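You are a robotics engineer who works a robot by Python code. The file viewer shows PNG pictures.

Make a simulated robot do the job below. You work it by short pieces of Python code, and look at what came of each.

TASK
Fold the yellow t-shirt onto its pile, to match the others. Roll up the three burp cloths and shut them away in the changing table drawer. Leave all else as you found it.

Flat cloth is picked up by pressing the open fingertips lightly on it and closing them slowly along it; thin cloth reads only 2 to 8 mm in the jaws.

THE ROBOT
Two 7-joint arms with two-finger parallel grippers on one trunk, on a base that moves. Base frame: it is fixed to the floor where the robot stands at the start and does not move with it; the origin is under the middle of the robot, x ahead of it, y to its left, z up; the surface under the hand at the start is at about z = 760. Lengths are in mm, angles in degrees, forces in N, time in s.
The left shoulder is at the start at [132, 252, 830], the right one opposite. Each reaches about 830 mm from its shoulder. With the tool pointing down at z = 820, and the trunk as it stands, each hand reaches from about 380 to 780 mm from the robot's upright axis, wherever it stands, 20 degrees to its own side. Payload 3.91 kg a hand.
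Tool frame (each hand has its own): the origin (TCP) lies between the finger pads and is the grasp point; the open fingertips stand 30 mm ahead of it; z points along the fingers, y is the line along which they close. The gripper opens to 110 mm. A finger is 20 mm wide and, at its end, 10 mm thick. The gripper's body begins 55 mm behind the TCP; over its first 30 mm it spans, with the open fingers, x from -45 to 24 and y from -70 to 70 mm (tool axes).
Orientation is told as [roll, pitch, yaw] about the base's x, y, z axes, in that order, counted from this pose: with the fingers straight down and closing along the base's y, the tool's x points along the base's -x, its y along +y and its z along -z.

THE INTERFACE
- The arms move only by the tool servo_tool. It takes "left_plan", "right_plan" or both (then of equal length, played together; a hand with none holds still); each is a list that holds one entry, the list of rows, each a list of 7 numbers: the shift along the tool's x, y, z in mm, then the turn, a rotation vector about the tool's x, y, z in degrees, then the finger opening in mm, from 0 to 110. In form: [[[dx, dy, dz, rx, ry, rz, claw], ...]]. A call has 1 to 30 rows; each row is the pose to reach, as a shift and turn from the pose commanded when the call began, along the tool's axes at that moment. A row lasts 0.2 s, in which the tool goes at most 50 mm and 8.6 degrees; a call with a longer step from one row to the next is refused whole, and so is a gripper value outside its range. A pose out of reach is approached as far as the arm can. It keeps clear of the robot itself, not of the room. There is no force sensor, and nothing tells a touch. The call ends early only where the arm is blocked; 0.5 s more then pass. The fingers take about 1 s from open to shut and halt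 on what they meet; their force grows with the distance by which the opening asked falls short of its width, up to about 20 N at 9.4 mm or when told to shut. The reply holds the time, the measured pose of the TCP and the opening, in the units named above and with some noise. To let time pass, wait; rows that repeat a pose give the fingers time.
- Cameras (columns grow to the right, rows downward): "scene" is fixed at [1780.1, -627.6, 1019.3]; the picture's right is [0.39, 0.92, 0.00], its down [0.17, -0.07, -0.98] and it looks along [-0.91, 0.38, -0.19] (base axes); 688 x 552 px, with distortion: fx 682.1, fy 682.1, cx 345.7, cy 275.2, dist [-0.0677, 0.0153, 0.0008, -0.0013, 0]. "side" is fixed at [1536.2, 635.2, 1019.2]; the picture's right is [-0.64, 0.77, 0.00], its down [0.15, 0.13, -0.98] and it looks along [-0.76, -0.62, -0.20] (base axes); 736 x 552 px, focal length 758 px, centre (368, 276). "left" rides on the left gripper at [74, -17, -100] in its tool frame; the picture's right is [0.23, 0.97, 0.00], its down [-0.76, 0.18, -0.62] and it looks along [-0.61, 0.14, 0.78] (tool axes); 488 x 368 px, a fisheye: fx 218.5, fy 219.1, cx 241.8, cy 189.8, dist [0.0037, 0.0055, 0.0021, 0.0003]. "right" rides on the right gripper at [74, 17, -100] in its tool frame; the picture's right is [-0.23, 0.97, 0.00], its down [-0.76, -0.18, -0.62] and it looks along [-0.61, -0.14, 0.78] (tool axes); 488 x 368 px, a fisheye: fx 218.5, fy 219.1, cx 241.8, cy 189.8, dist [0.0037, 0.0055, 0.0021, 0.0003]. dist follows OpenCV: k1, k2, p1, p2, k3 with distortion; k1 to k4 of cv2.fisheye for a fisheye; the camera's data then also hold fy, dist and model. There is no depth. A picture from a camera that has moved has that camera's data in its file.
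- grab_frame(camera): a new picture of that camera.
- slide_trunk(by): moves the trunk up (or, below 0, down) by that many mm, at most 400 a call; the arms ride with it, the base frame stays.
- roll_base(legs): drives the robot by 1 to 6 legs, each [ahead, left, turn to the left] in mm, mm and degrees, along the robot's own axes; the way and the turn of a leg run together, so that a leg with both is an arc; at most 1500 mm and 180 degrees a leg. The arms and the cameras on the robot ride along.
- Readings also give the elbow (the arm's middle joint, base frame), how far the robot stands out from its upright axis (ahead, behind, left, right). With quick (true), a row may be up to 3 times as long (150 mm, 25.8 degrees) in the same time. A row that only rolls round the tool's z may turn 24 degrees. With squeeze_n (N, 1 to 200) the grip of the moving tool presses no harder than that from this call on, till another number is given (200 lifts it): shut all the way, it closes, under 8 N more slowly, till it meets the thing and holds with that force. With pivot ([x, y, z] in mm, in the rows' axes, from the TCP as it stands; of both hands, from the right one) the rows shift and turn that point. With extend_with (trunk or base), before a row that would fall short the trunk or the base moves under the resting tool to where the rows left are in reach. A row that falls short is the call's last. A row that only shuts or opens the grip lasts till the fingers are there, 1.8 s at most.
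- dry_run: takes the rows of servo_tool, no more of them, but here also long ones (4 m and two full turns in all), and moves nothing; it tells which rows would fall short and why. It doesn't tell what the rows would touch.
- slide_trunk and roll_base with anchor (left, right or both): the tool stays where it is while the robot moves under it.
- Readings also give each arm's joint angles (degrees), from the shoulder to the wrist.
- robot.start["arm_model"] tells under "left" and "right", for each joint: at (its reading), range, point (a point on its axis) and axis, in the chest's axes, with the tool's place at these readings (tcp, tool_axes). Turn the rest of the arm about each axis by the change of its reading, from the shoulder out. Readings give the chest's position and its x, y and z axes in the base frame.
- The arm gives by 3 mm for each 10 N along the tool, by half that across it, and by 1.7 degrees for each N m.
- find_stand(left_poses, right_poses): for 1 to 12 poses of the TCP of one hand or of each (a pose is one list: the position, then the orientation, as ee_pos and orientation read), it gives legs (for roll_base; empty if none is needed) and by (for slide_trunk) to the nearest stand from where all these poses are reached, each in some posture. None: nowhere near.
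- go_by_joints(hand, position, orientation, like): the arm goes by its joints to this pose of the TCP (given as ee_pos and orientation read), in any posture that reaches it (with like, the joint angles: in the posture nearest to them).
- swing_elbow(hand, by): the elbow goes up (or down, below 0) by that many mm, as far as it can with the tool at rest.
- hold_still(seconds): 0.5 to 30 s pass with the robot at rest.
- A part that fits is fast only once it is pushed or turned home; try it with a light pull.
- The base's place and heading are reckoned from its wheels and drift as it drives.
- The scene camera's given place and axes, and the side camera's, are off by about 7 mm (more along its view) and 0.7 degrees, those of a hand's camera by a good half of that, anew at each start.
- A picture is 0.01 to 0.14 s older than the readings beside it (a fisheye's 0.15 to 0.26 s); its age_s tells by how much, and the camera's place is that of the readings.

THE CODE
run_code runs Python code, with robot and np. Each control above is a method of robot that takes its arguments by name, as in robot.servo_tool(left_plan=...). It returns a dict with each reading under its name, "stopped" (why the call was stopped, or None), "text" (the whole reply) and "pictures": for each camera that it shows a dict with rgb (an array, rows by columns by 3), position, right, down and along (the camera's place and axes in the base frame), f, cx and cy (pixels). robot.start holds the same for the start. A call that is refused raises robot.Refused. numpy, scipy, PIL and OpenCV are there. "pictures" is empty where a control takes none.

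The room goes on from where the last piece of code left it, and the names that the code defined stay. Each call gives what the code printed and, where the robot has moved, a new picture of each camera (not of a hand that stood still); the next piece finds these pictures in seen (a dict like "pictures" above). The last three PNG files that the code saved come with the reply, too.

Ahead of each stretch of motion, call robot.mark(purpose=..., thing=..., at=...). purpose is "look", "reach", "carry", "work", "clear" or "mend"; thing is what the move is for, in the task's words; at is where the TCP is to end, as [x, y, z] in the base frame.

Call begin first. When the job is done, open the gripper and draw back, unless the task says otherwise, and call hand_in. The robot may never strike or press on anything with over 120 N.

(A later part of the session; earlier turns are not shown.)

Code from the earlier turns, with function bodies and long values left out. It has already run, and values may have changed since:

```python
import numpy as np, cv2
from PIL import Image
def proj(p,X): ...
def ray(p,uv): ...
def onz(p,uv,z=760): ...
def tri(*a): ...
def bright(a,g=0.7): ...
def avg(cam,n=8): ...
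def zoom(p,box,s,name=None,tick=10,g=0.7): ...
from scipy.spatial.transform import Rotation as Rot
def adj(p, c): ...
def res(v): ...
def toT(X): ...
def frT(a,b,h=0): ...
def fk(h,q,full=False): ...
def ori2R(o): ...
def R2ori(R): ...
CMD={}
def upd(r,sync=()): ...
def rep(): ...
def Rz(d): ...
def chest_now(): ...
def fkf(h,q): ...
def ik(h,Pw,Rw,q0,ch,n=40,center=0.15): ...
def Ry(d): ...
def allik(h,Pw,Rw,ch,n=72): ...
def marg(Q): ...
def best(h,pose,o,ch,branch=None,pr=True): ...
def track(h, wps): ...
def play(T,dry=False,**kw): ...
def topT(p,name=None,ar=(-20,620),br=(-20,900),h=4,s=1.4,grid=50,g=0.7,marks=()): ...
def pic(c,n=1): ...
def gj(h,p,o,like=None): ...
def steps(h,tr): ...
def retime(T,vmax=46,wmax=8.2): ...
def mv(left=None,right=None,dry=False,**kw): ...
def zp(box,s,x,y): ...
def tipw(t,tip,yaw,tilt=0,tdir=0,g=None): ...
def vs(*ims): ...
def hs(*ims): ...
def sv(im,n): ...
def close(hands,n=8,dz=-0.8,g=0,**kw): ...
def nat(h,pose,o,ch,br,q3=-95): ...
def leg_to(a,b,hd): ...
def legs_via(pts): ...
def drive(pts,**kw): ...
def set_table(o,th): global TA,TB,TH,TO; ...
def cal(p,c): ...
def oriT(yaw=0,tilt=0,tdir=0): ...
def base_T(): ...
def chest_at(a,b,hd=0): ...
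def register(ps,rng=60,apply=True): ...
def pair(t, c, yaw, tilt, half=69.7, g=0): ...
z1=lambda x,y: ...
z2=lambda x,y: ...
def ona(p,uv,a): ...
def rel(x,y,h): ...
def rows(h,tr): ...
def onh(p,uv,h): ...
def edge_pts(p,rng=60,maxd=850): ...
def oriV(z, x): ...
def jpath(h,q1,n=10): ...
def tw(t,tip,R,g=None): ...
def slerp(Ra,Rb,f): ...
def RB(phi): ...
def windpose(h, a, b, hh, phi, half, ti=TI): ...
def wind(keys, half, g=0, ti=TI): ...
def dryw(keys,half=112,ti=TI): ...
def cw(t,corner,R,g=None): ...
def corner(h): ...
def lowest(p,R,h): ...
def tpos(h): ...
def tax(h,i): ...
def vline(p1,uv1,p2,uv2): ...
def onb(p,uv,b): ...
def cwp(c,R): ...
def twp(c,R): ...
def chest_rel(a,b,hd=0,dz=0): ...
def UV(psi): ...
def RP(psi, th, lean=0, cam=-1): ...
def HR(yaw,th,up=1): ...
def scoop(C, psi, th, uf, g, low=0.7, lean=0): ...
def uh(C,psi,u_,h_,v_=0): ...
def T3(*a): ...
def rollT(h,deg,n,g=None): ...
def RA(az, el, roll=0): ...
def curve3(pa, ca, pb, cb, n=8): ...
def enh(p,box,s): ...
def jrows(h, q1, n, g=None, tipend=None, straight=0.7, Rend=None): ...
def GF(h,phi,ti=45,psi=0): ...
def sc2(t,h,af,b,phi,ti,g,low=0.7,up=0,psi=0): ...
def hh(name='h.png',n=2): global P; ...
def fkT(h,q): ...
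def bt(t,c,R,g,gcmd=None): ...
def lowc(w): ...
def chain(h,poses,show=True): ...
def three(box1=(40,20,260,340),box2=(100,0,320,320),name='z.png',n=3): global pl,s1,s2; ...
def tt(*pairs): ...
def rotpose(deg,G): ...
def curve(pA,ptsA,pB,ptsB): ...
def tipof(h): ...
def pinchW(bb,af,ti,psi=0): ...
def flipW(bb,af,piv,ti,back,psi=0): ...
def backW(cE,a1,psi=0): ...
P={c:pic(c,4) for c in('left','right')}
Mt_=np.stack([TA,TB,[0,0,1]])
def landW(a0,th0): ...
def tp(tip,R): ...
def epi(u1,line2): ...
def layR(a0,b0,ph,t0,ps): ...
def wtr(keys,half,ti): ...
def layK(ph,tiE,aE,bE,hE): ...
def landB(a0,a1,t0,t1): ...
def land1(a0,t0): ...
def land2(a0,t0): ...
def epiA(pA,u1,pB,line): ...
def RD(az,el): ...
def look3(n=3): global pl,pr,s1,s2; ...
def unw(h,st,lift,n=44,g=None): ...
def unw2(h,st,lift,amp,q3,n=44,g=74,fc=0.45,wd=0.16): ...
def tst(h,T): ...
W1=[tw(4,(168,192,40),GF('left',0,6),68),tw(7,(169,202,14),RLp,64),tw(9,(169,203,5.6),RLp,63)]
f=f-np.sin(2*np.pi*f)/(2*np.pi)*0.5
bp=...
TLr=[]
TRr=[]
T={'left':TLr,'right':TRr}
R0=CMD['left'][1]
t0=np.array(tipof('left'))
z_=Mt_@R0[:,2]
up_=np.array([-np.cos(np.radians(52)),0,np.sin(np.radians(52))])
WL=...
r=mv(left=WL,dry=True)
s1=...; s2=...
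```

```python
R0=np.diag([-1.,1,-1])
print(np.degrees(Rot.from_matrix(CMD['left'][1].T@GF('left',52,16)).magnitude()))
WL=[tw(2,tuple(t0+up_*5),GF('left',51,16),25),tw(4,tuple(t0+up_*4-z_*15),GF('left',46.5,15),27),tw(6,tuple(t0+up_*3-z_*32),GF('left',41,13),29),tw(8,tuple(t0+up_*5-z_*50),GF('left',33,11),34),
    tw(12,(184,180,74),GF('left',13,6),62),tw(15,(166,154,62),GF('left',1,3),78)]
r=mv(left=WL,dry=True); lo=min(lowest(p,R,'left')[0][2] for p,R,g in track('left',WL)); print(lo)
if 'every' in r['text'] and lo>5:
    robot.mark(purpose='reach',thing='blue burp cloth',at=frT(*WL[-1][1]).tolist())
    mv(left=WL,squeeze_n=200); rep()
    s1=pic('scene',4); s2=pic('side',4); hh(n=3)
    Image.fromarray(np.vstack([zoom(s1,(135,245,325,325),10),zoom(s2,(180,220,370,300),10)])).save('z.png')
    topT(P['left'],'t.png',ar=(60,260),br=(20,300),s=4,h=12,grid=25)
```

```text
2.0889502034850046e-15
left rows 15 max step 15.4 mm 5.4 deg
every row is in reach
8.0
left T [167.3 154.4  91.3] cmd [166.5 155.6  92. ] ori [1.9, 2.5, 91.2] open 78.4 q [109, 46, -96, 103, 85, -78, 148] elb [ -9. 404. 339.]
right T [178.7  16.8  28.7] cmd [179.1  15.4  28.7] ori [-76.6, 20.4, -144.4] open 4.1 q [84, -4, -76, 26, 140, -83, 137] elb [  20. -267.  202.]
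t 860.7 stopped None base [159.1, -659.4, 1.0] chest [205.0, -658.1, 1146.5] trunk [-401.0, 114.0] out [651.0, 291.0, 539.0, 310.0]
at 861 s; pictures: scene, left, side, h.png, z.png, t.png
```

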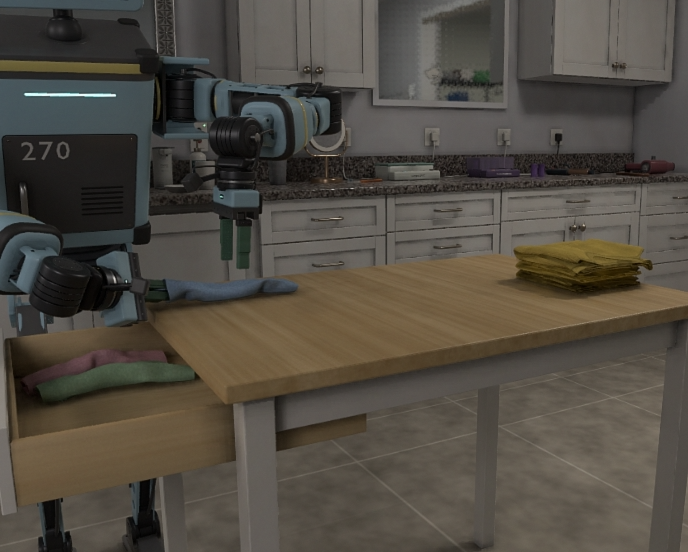

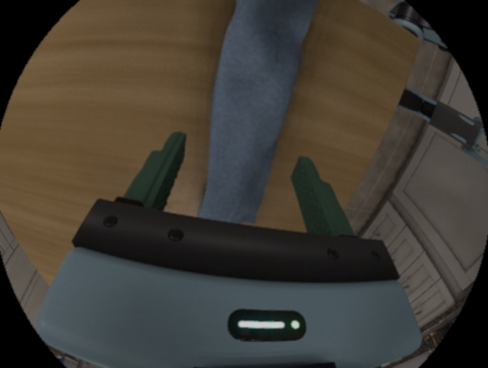

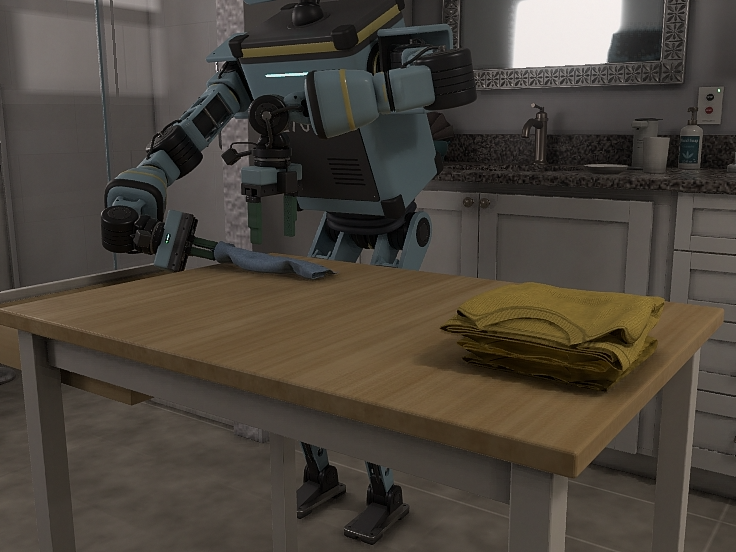

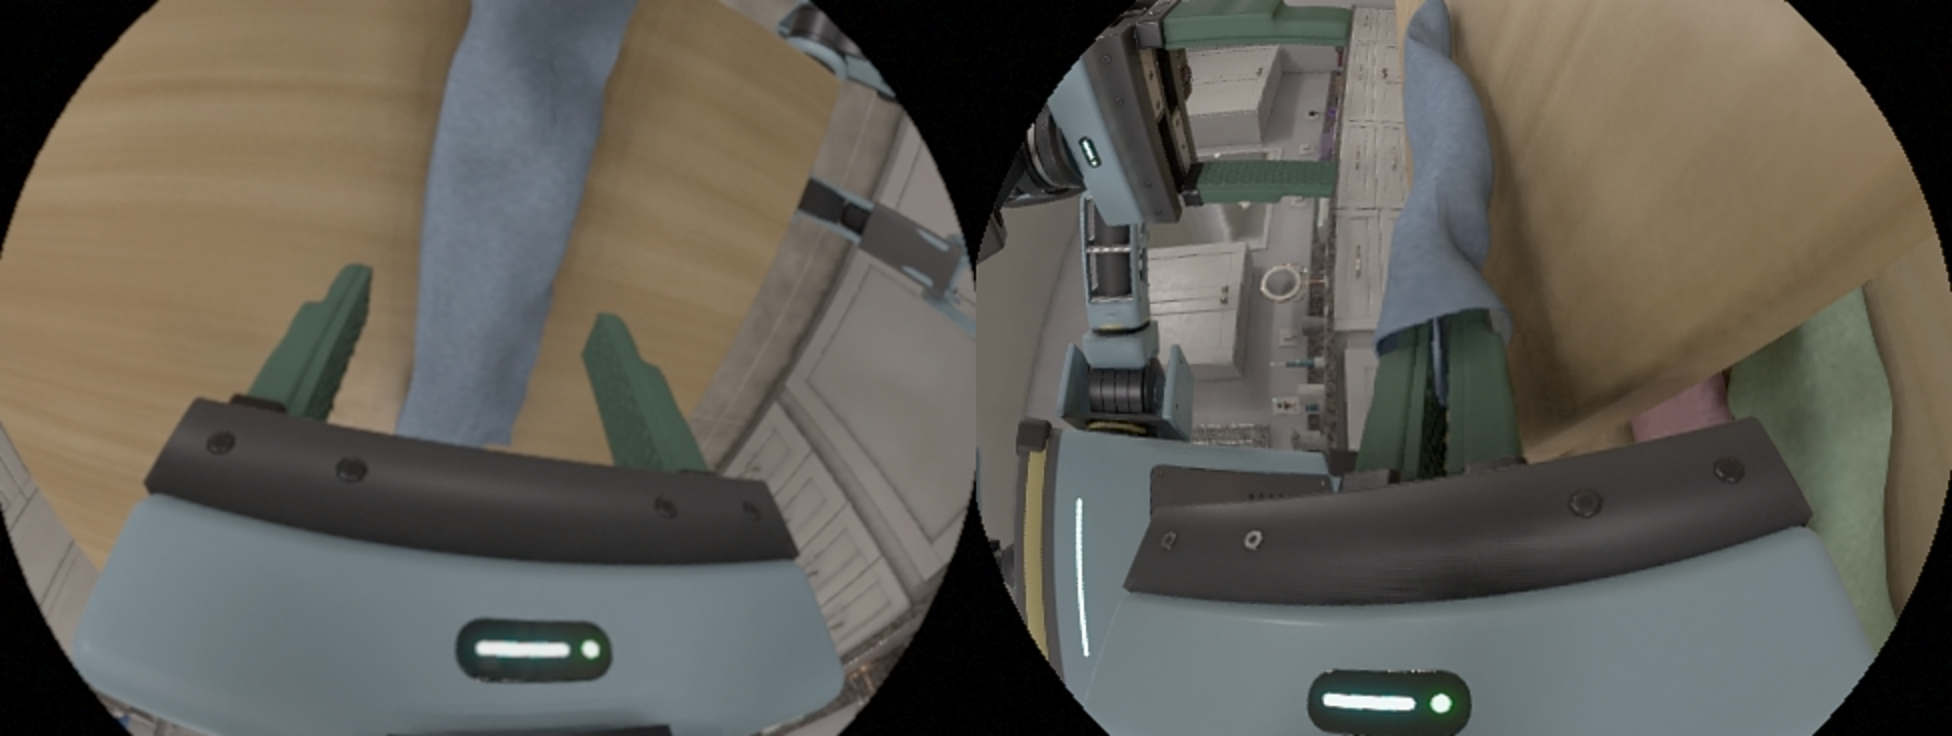

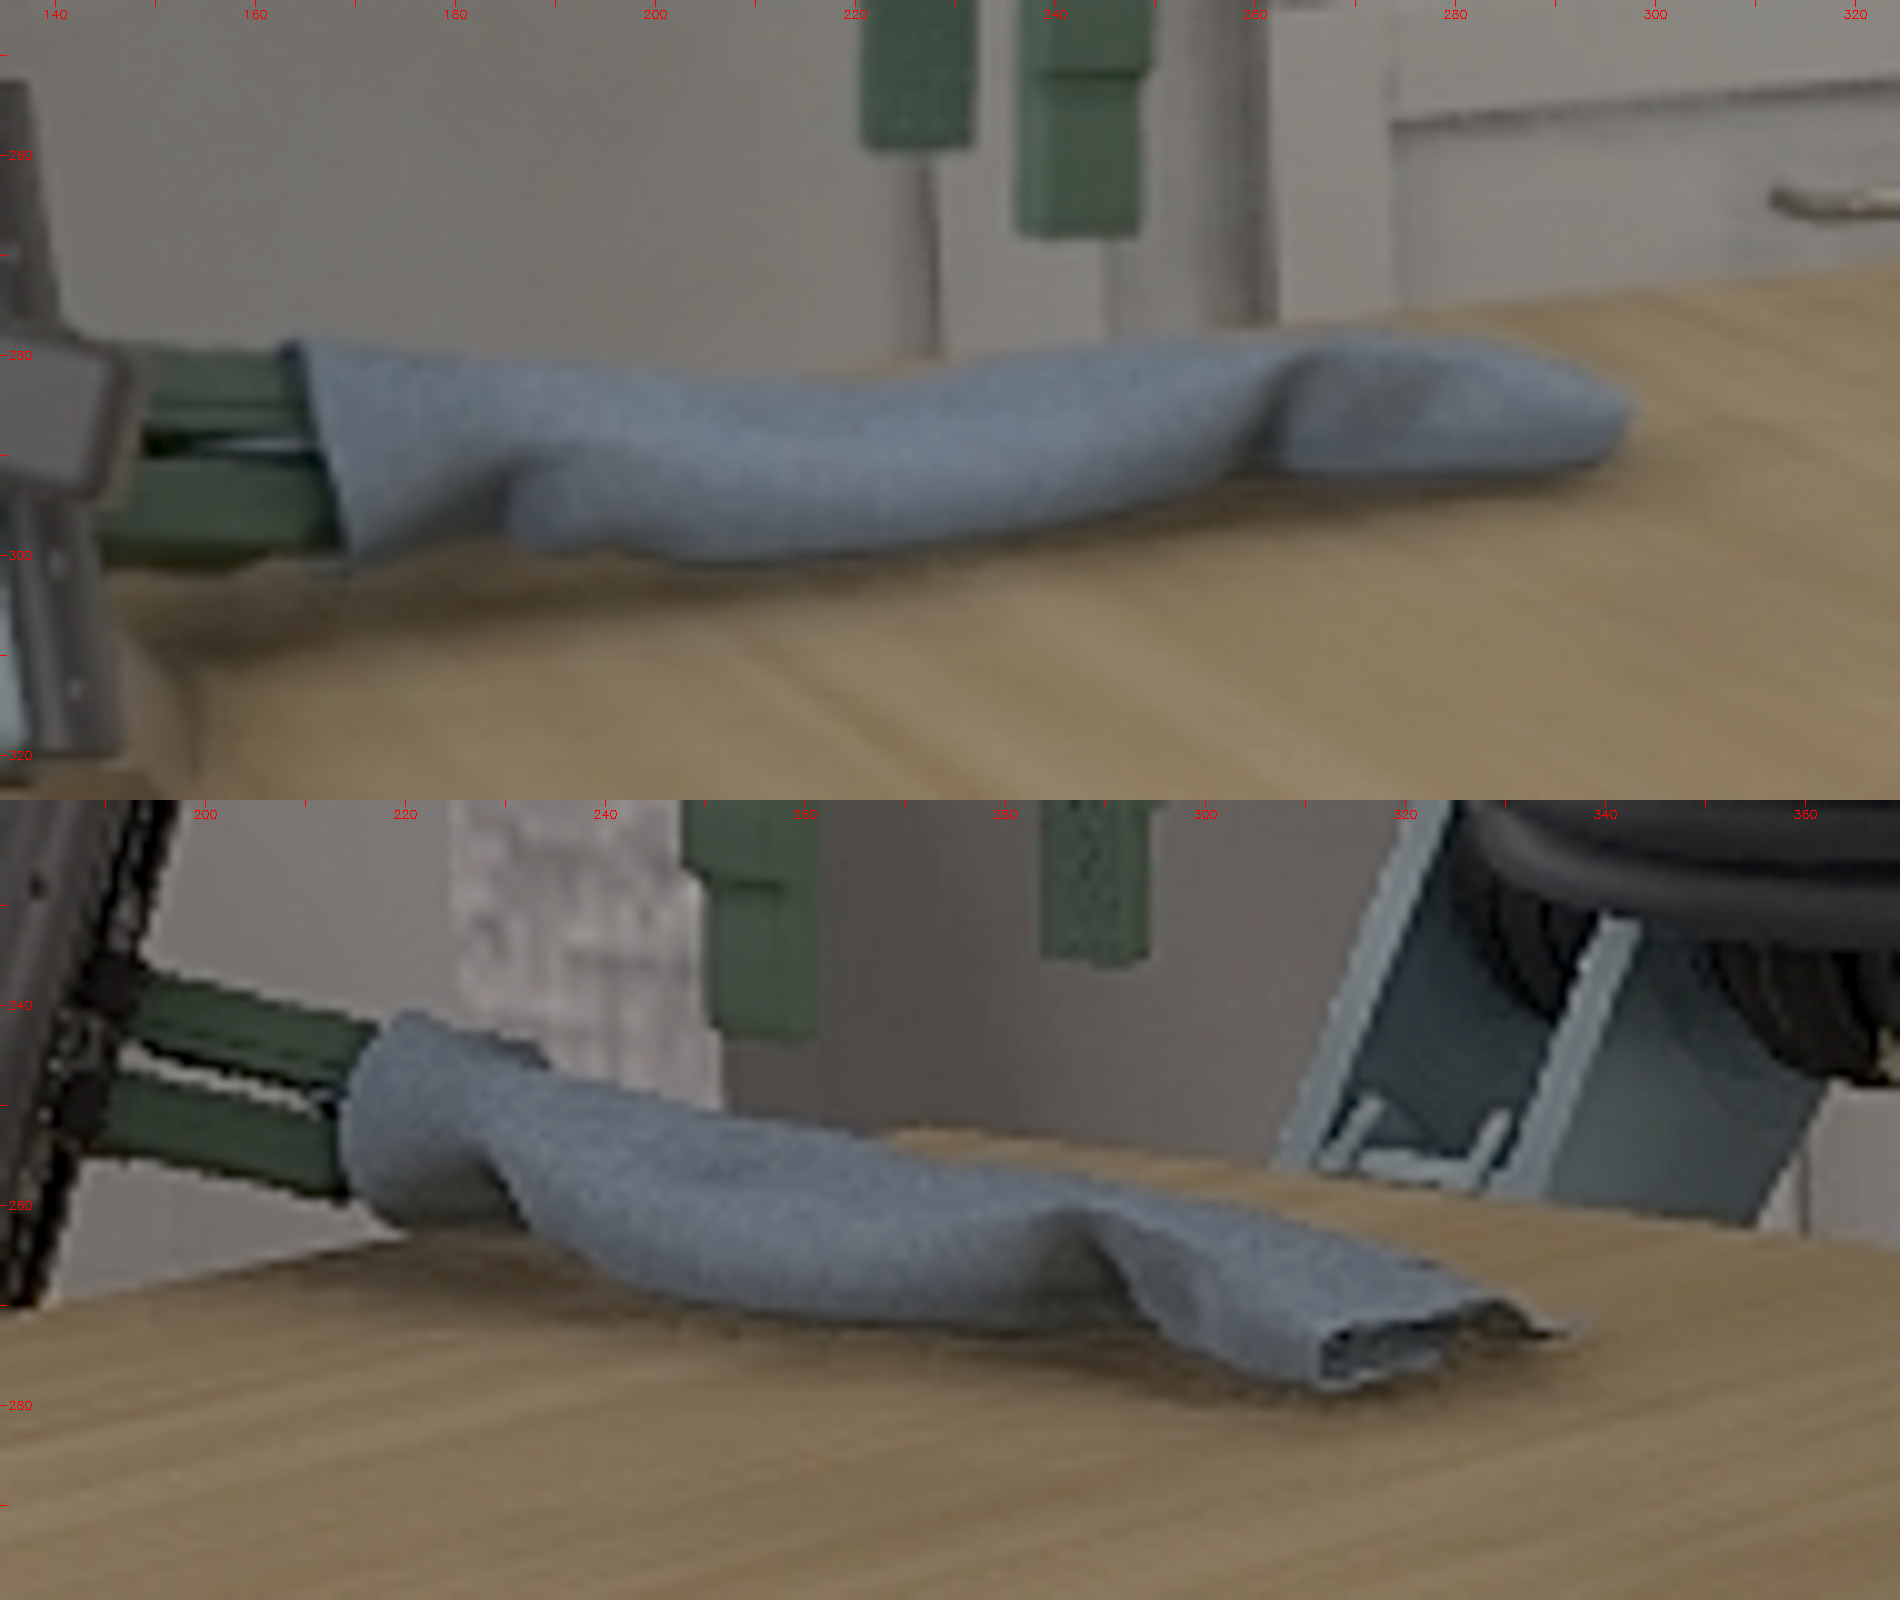

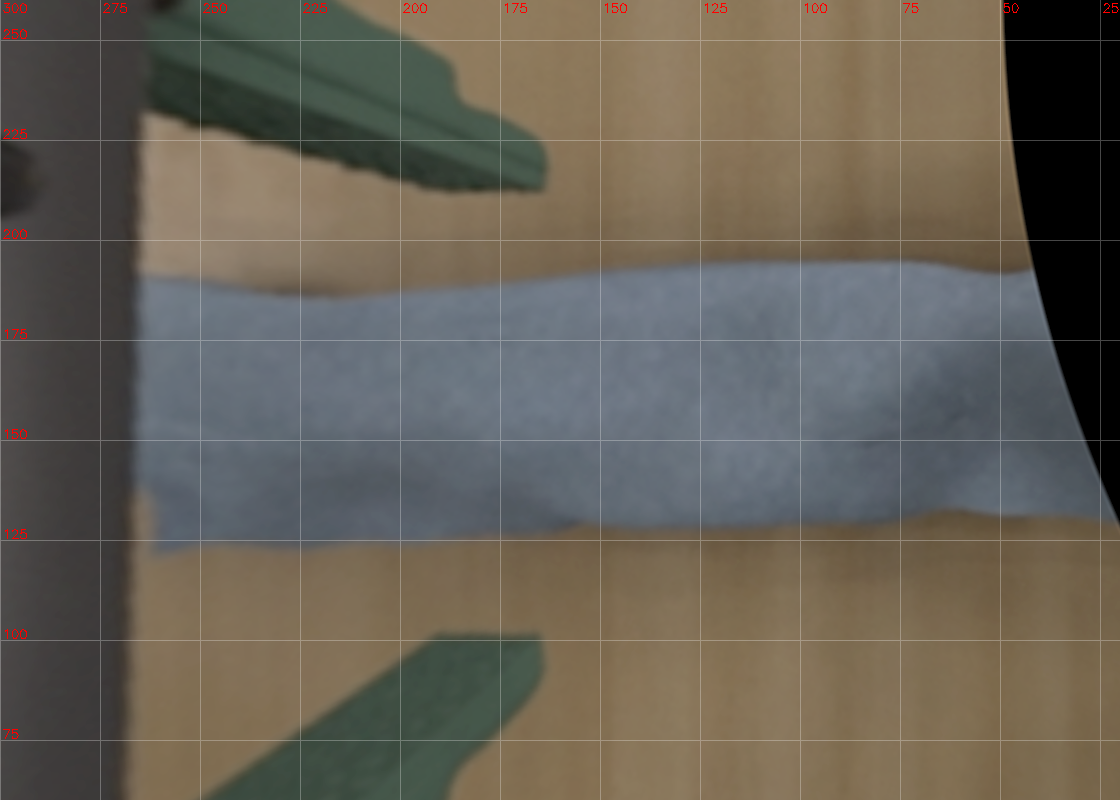

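```python
Rv=RP(0,0,0,-1)
WL=[tw(4,(166,143,32),Rv,64),tw(8,(166,141,6),Rv,60),tw(9,(166,141,2.6),Rv,59),(11,None,None,40),(13,None,None,20),(14,None,None,0)]
r=mv(left=WL,dry=True)
if 'every' in r['text']:
    robot.mark(purpose='reach',thing='blue burp cloth',at=frT(*WL[2][1]).tolist())
    mv(left=WL,squeeze_n=4); rep()
    s1=pic('scene',4); s2=pic('side',4); hh(n=3)
    Image.fromarray(np.vstack([zoom(s1,(135,245,325,325),10),zoom(s2,(180,220,370,300),10)])).save('z.png')
```

```text
left rows 14 max step 9.5 mm 1.0 deg
every row is in reach
left T [165.5 140.1  33.7] cmd [166.  141.   32.6] ori [0.9, -0.6, 90.9] open 19.8 q [104, 41, -100, 100, 78, -75, 152] elb [  5. 384. 313.]
right T [178.5  16.8  28.8] cmd [179.1  15.4  28.7] ori [-76.6, 20.6, -144.4] open 4.1 q [84, -4, -76, 26, 140, -84, 137] elb [  18. -265.  204.]
t 866.3 stopped None base [159.1, -659.4, 1.0] chest [204.7, -658.2, 1146.7] trunk [-401.0, 114.0] out [651.0, 291.0, 518.0, 310.0]
at 866 s; pictures: scene, left, side, h.png, z.png
```

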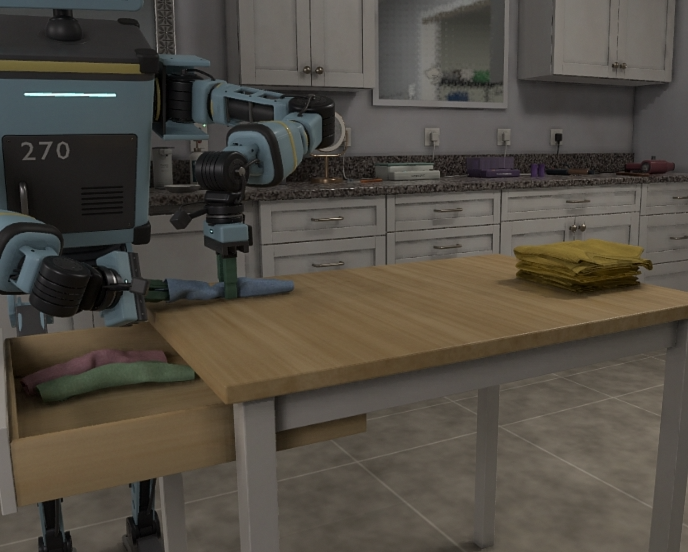

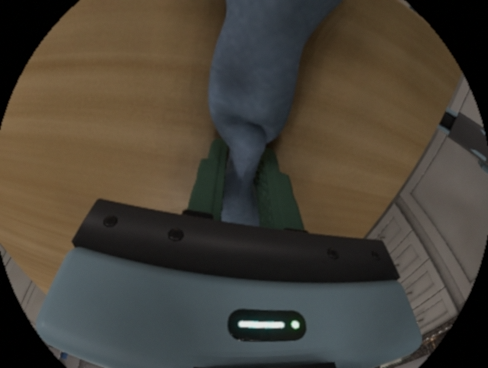

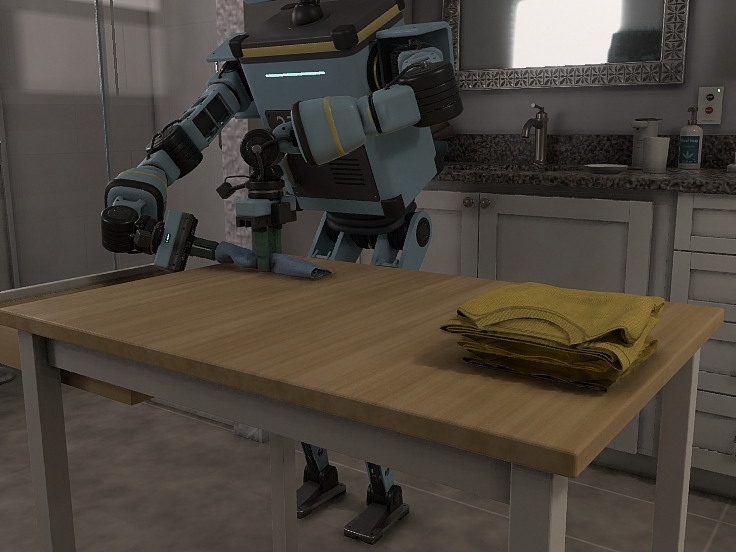

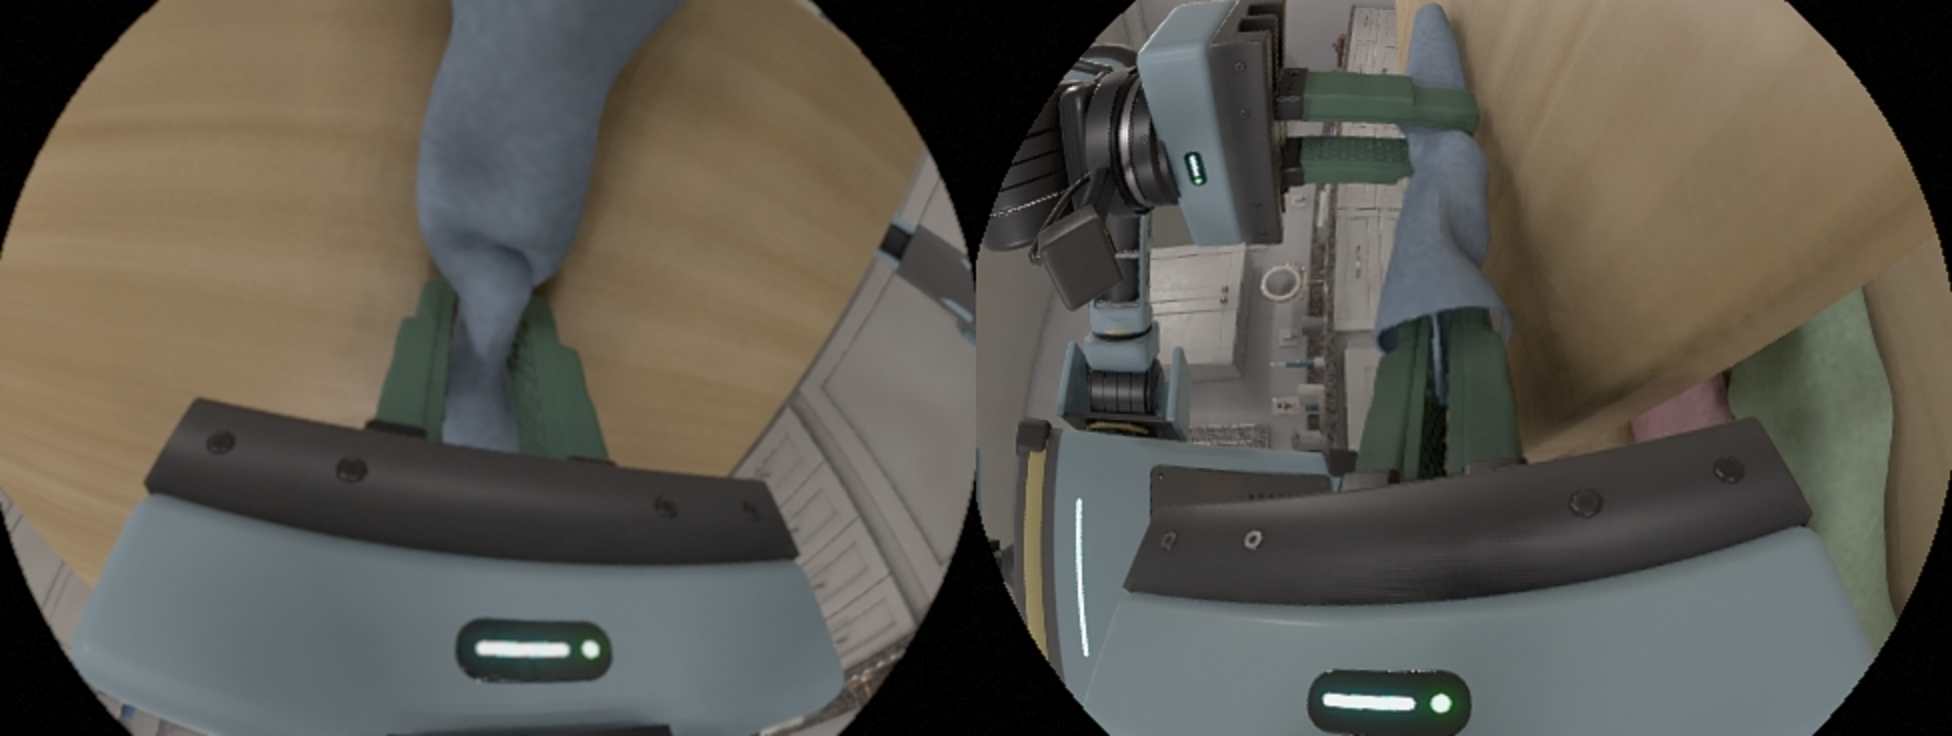

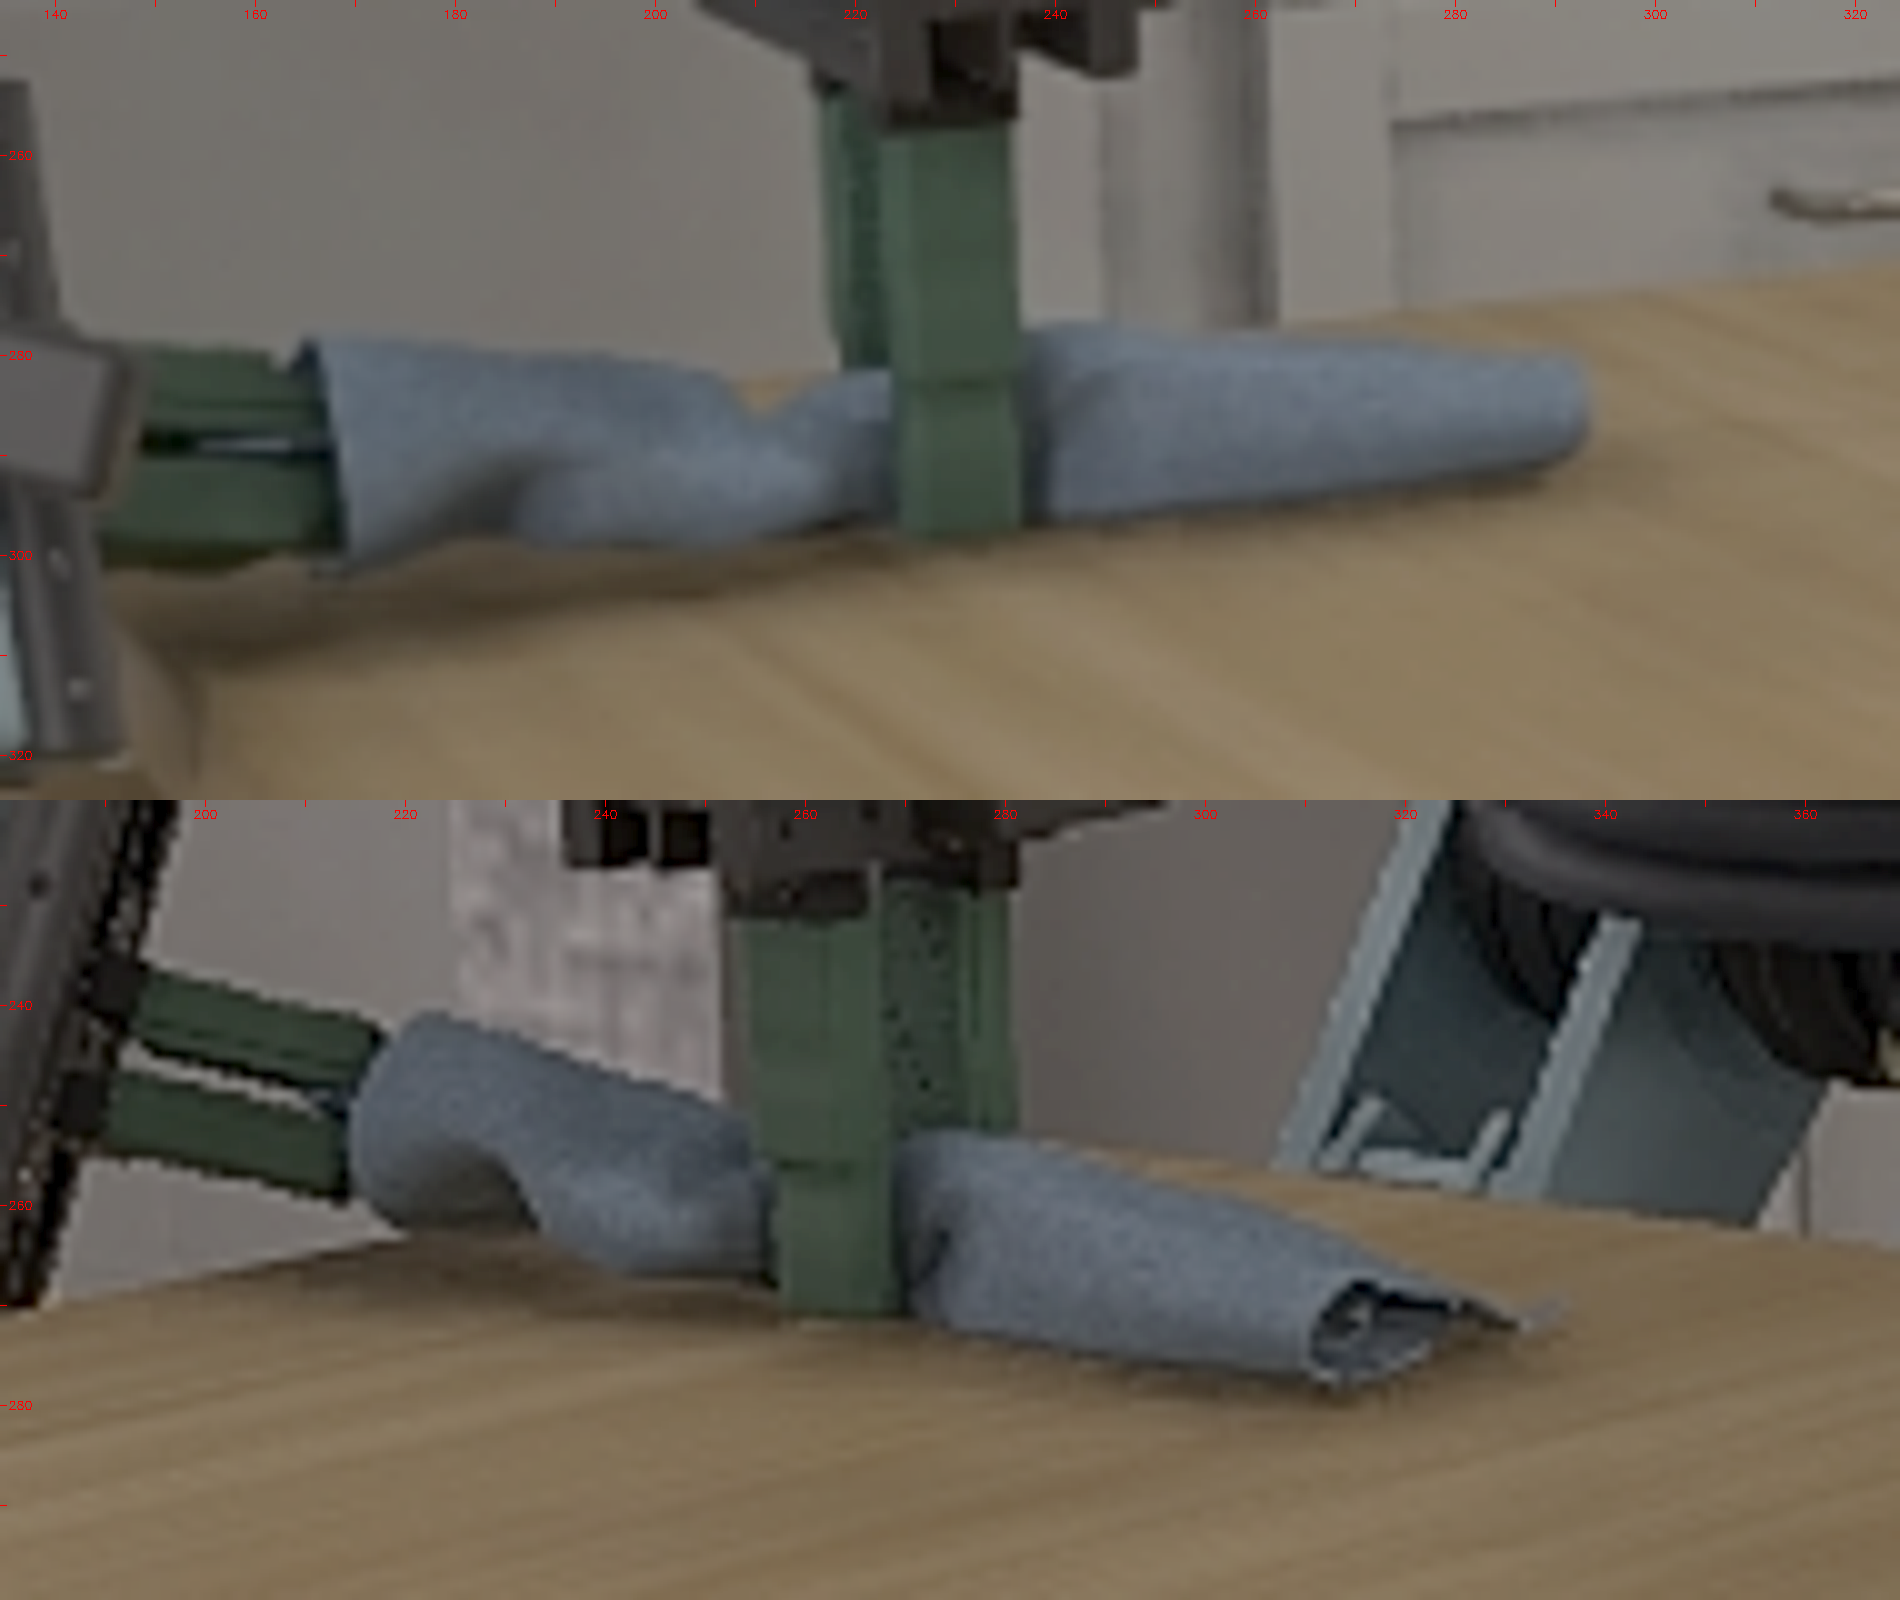

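```python
tR=np.array(tipof('right')); print(tR)
RWait=GF('right',0,46,-8)
WR=[tw(2,tuple(tR+[0,0,0.5]),GF('right',66,58),11),tw(4,tuple(tR+[0,-7,1]),GF('right',65,58),11),tw(8,tuple(tR+[1,-32,2]),GF('right',62,58),11),tw(11,tuple(tR+[2,-52,8]),GF('right',56,57),12),
    tw(16,(178,-90,78),GF('right',30,53),26),tw(21,(190,-200,118),GF('right',8,48,-4),38),tw(25,(200,-280,116),RWait,42)]
r=mv(right=WR,dry=True)
T=track('right',WR)
for p,R,g in T[0:16:2]:
    X=np.array([toT(p+R@np.array(q)) for q in bp]); lo=X[X[:,2]<4]; print('max b of low points',lo[:,1].max().round() if len(lo) else None, X[:,2].min().round())
if 'every' in r['text']:
    robot.mark(purpose='clear',thing='blue burp cloth',at=frT(*WR[-1][1]).tolist())
    mv(right=WR); rep()
    s1=pic('scene',4); s2=pic('side',4); hh(n=3)
    Image.fromarray(np.vstack([zoom(s1,(135,245,325,325),10),zoom(s2,(180,220,370,300),10)])).save('z.png')
```

```text
[164.6  40.8  22.2]
right rows 25 max step 25.2 mm 6.0 deg
every row is in reach
max b of low points -19.0 -28.0
max b of low points -21.0 -27.0
max b of low points -31.0 -25.0
max b of low points -44.0 -24.0
max b of low points -56.0 -20.0
max b of low points -96.0 -10.0
max b of low points None 16.0
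max b of low points None 54.0
left T [165.7 140.2  33.7] cmd [166.  141.   32.6] ori [0.9, -0.6, 90.8] open 19.8 q [104, 41, -100, 100, 78, -75, 152] elb [  5. 380. 311.]
right T [ 196.1 -299.9  137. ] cmd [ 197.  -301.4  136.8] ori [0.2, 46.1, -96.4] open 42.1 q [89, 60, -71, 98, 114, -57, 120] elb [ -90. -590.  298.]
t 873.3 stopped None base [159.1, -659.4, 1.0] chest [204.8, -658.3, 1146.0] trunk [-401.0, 114.0] out [572.0, 291.0, 518.0, 600.0]
at 873 s; pictures: scene, right, side, h.png, z.png
```

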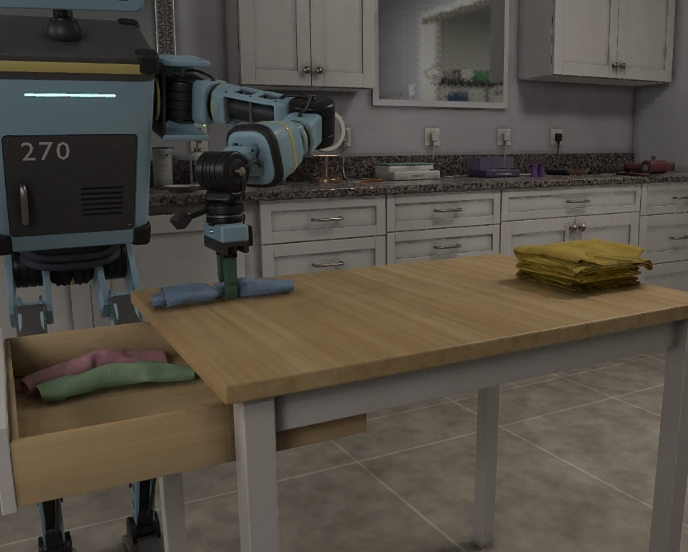

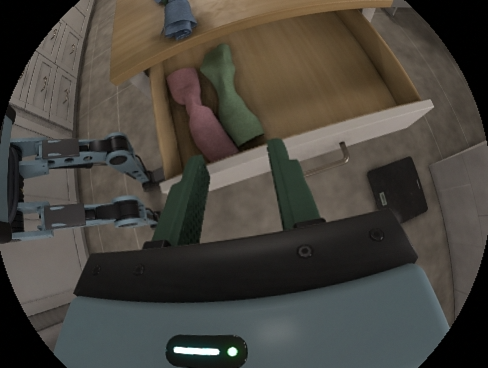

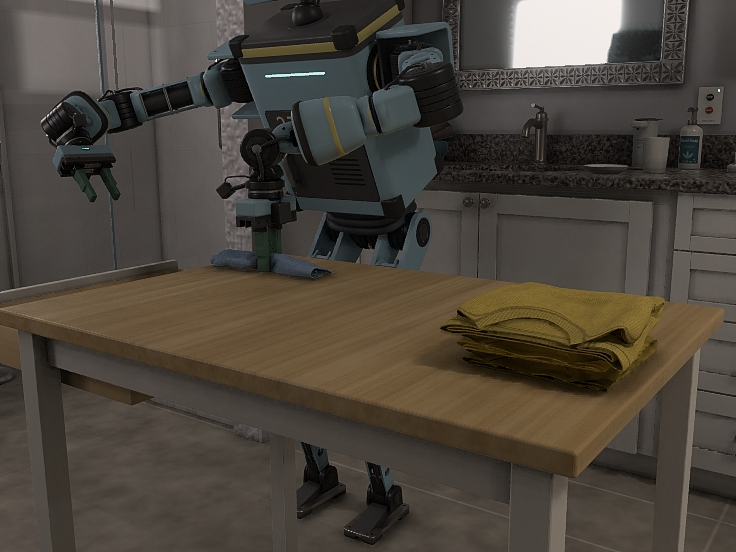

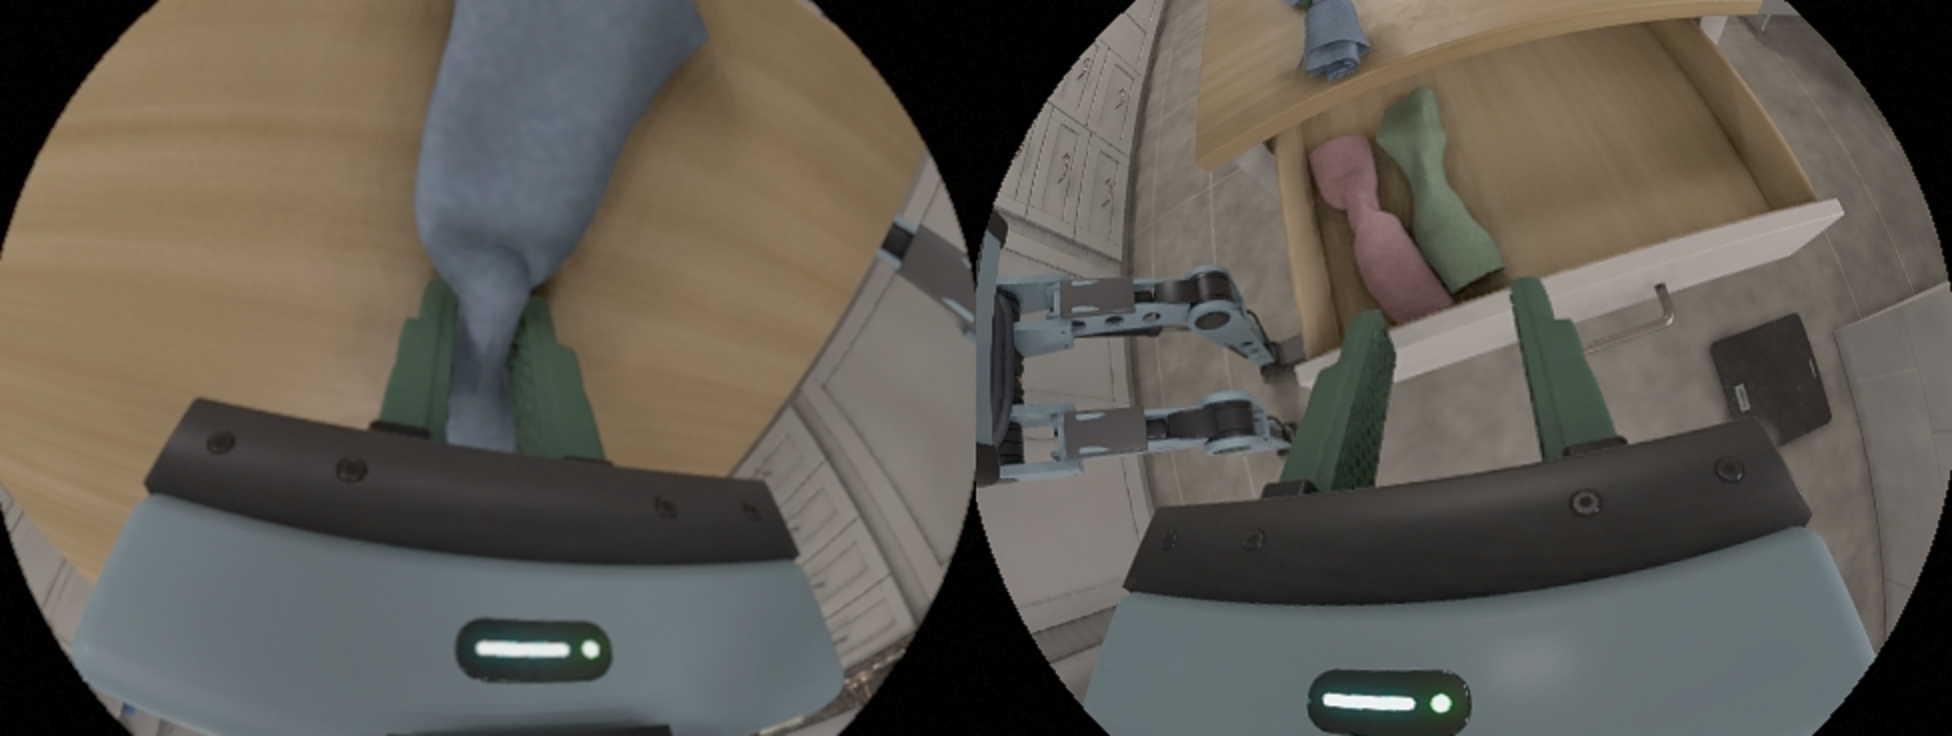

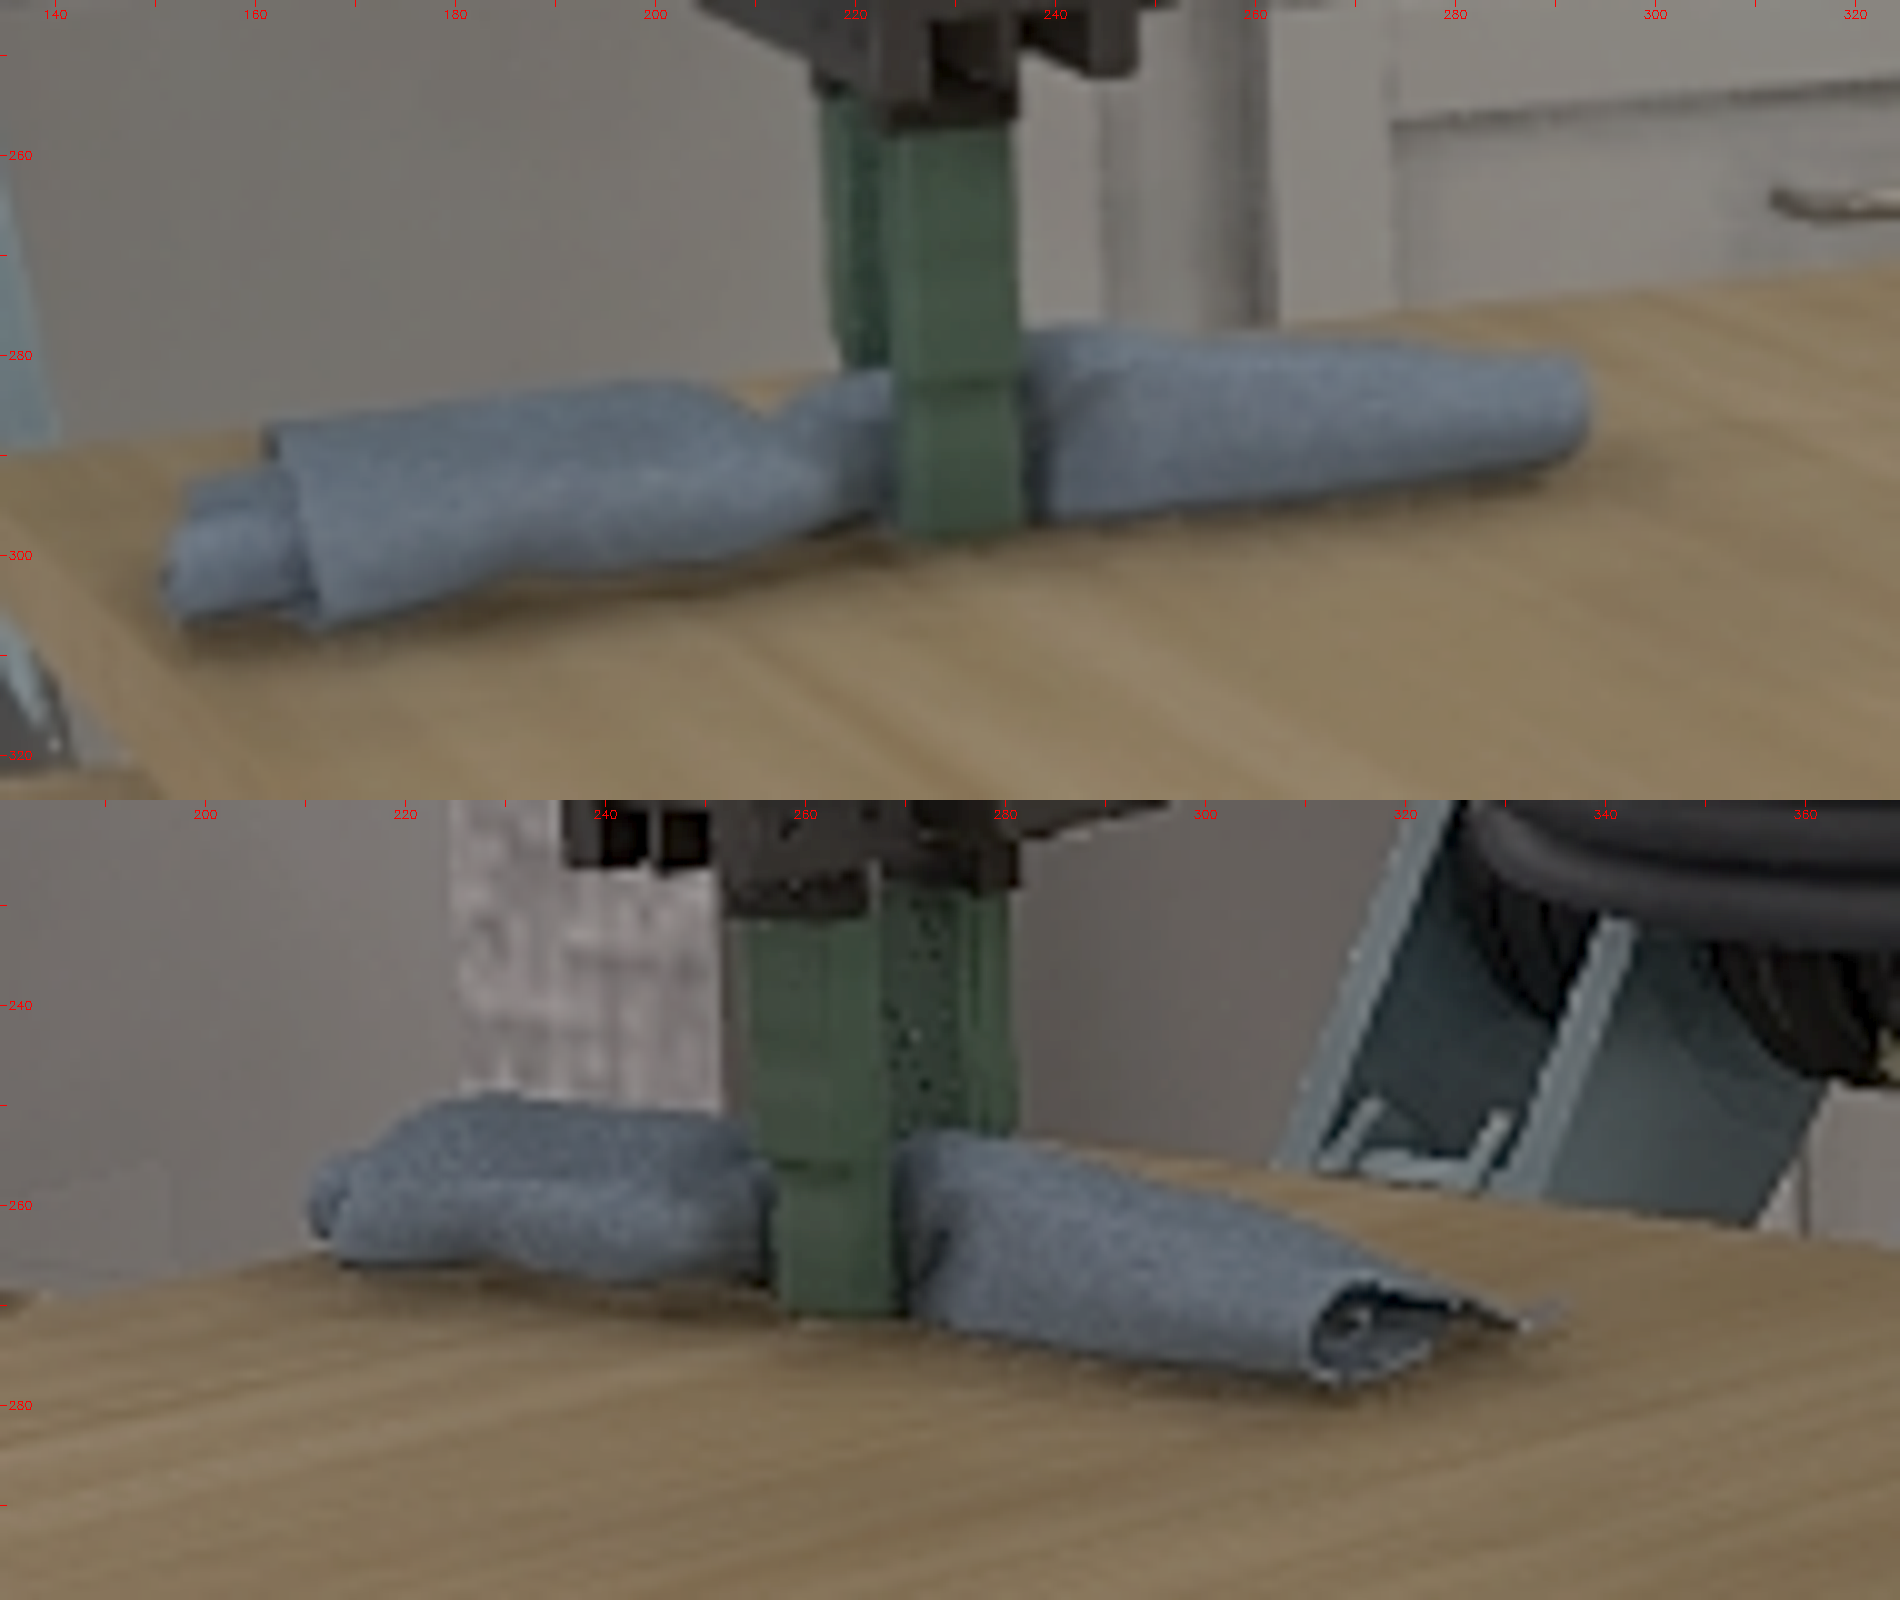

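```python
def landC(a0,a1,th):
    return [tw(23,(a0,-116,30),RP(0,th,0,-1),0),tw(26,(a0,-108,-12),RP(0,th,3,-1),0),tw(30,(a0,-64,-36),RP(0,th,8,-1),0),tw(35,((a0+a1)/2,-92,-75),RP(0,th,-5,-1),0),tw(40,(a1,-70,-106),RP(0,th,0,-1),0)]
for a0,a1,th in((292,290,0),(292,290,-6),(292,290,-12),(296,292,-18)):
    WL=[tw(5,(167,138,50),Rv,0),tw(10,(195,75,112),RP(0,0.3*th,0,-1),0),tw(15,(250,-35,118),RP(0,0.7*th,0,-1),0),tw(19,(a0-4,-110,88),RP(0,th,0,-1),0)]+landC(a0,a1,th)
    print(a0,a1,th); r=mv(left=WL,dry=True)
```

```text
292 290 0
left rows 40 max step 27.4 mm 3.1 deg
left hand would fall short: row 17, 18, 19, 20, 21, 22, 23, 24, 25, 26, 27, 28, 29, 30 (row 17: the arm would meet the robot's body; short by 34.0 mm and 0.0 degrees; the last pose is in reach with the trunk moved by -50.0 mm; with extend_with the robot looks for a place from which the rows are in reach)
292 290 -6
left rows 40 max step 27.3 mm 3.1 deg
left hand would fall short: row 29, 30 (row 29: the arm is stretched; short by 8.0 mm and 1.0 degrees; the last pose is in reach with the trunk moved by -100.0 mm; with extend_with the robot looks for a place from which the rows are in reach)
292 290 -12
left rows 40 max step 27.2 mm 3.1 deg
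every row is in reach
296 292 -18
left rows 40 max step 27.7 mm 3.1 deg
every row is in reach
at 873 s; pictures: scene, side
```

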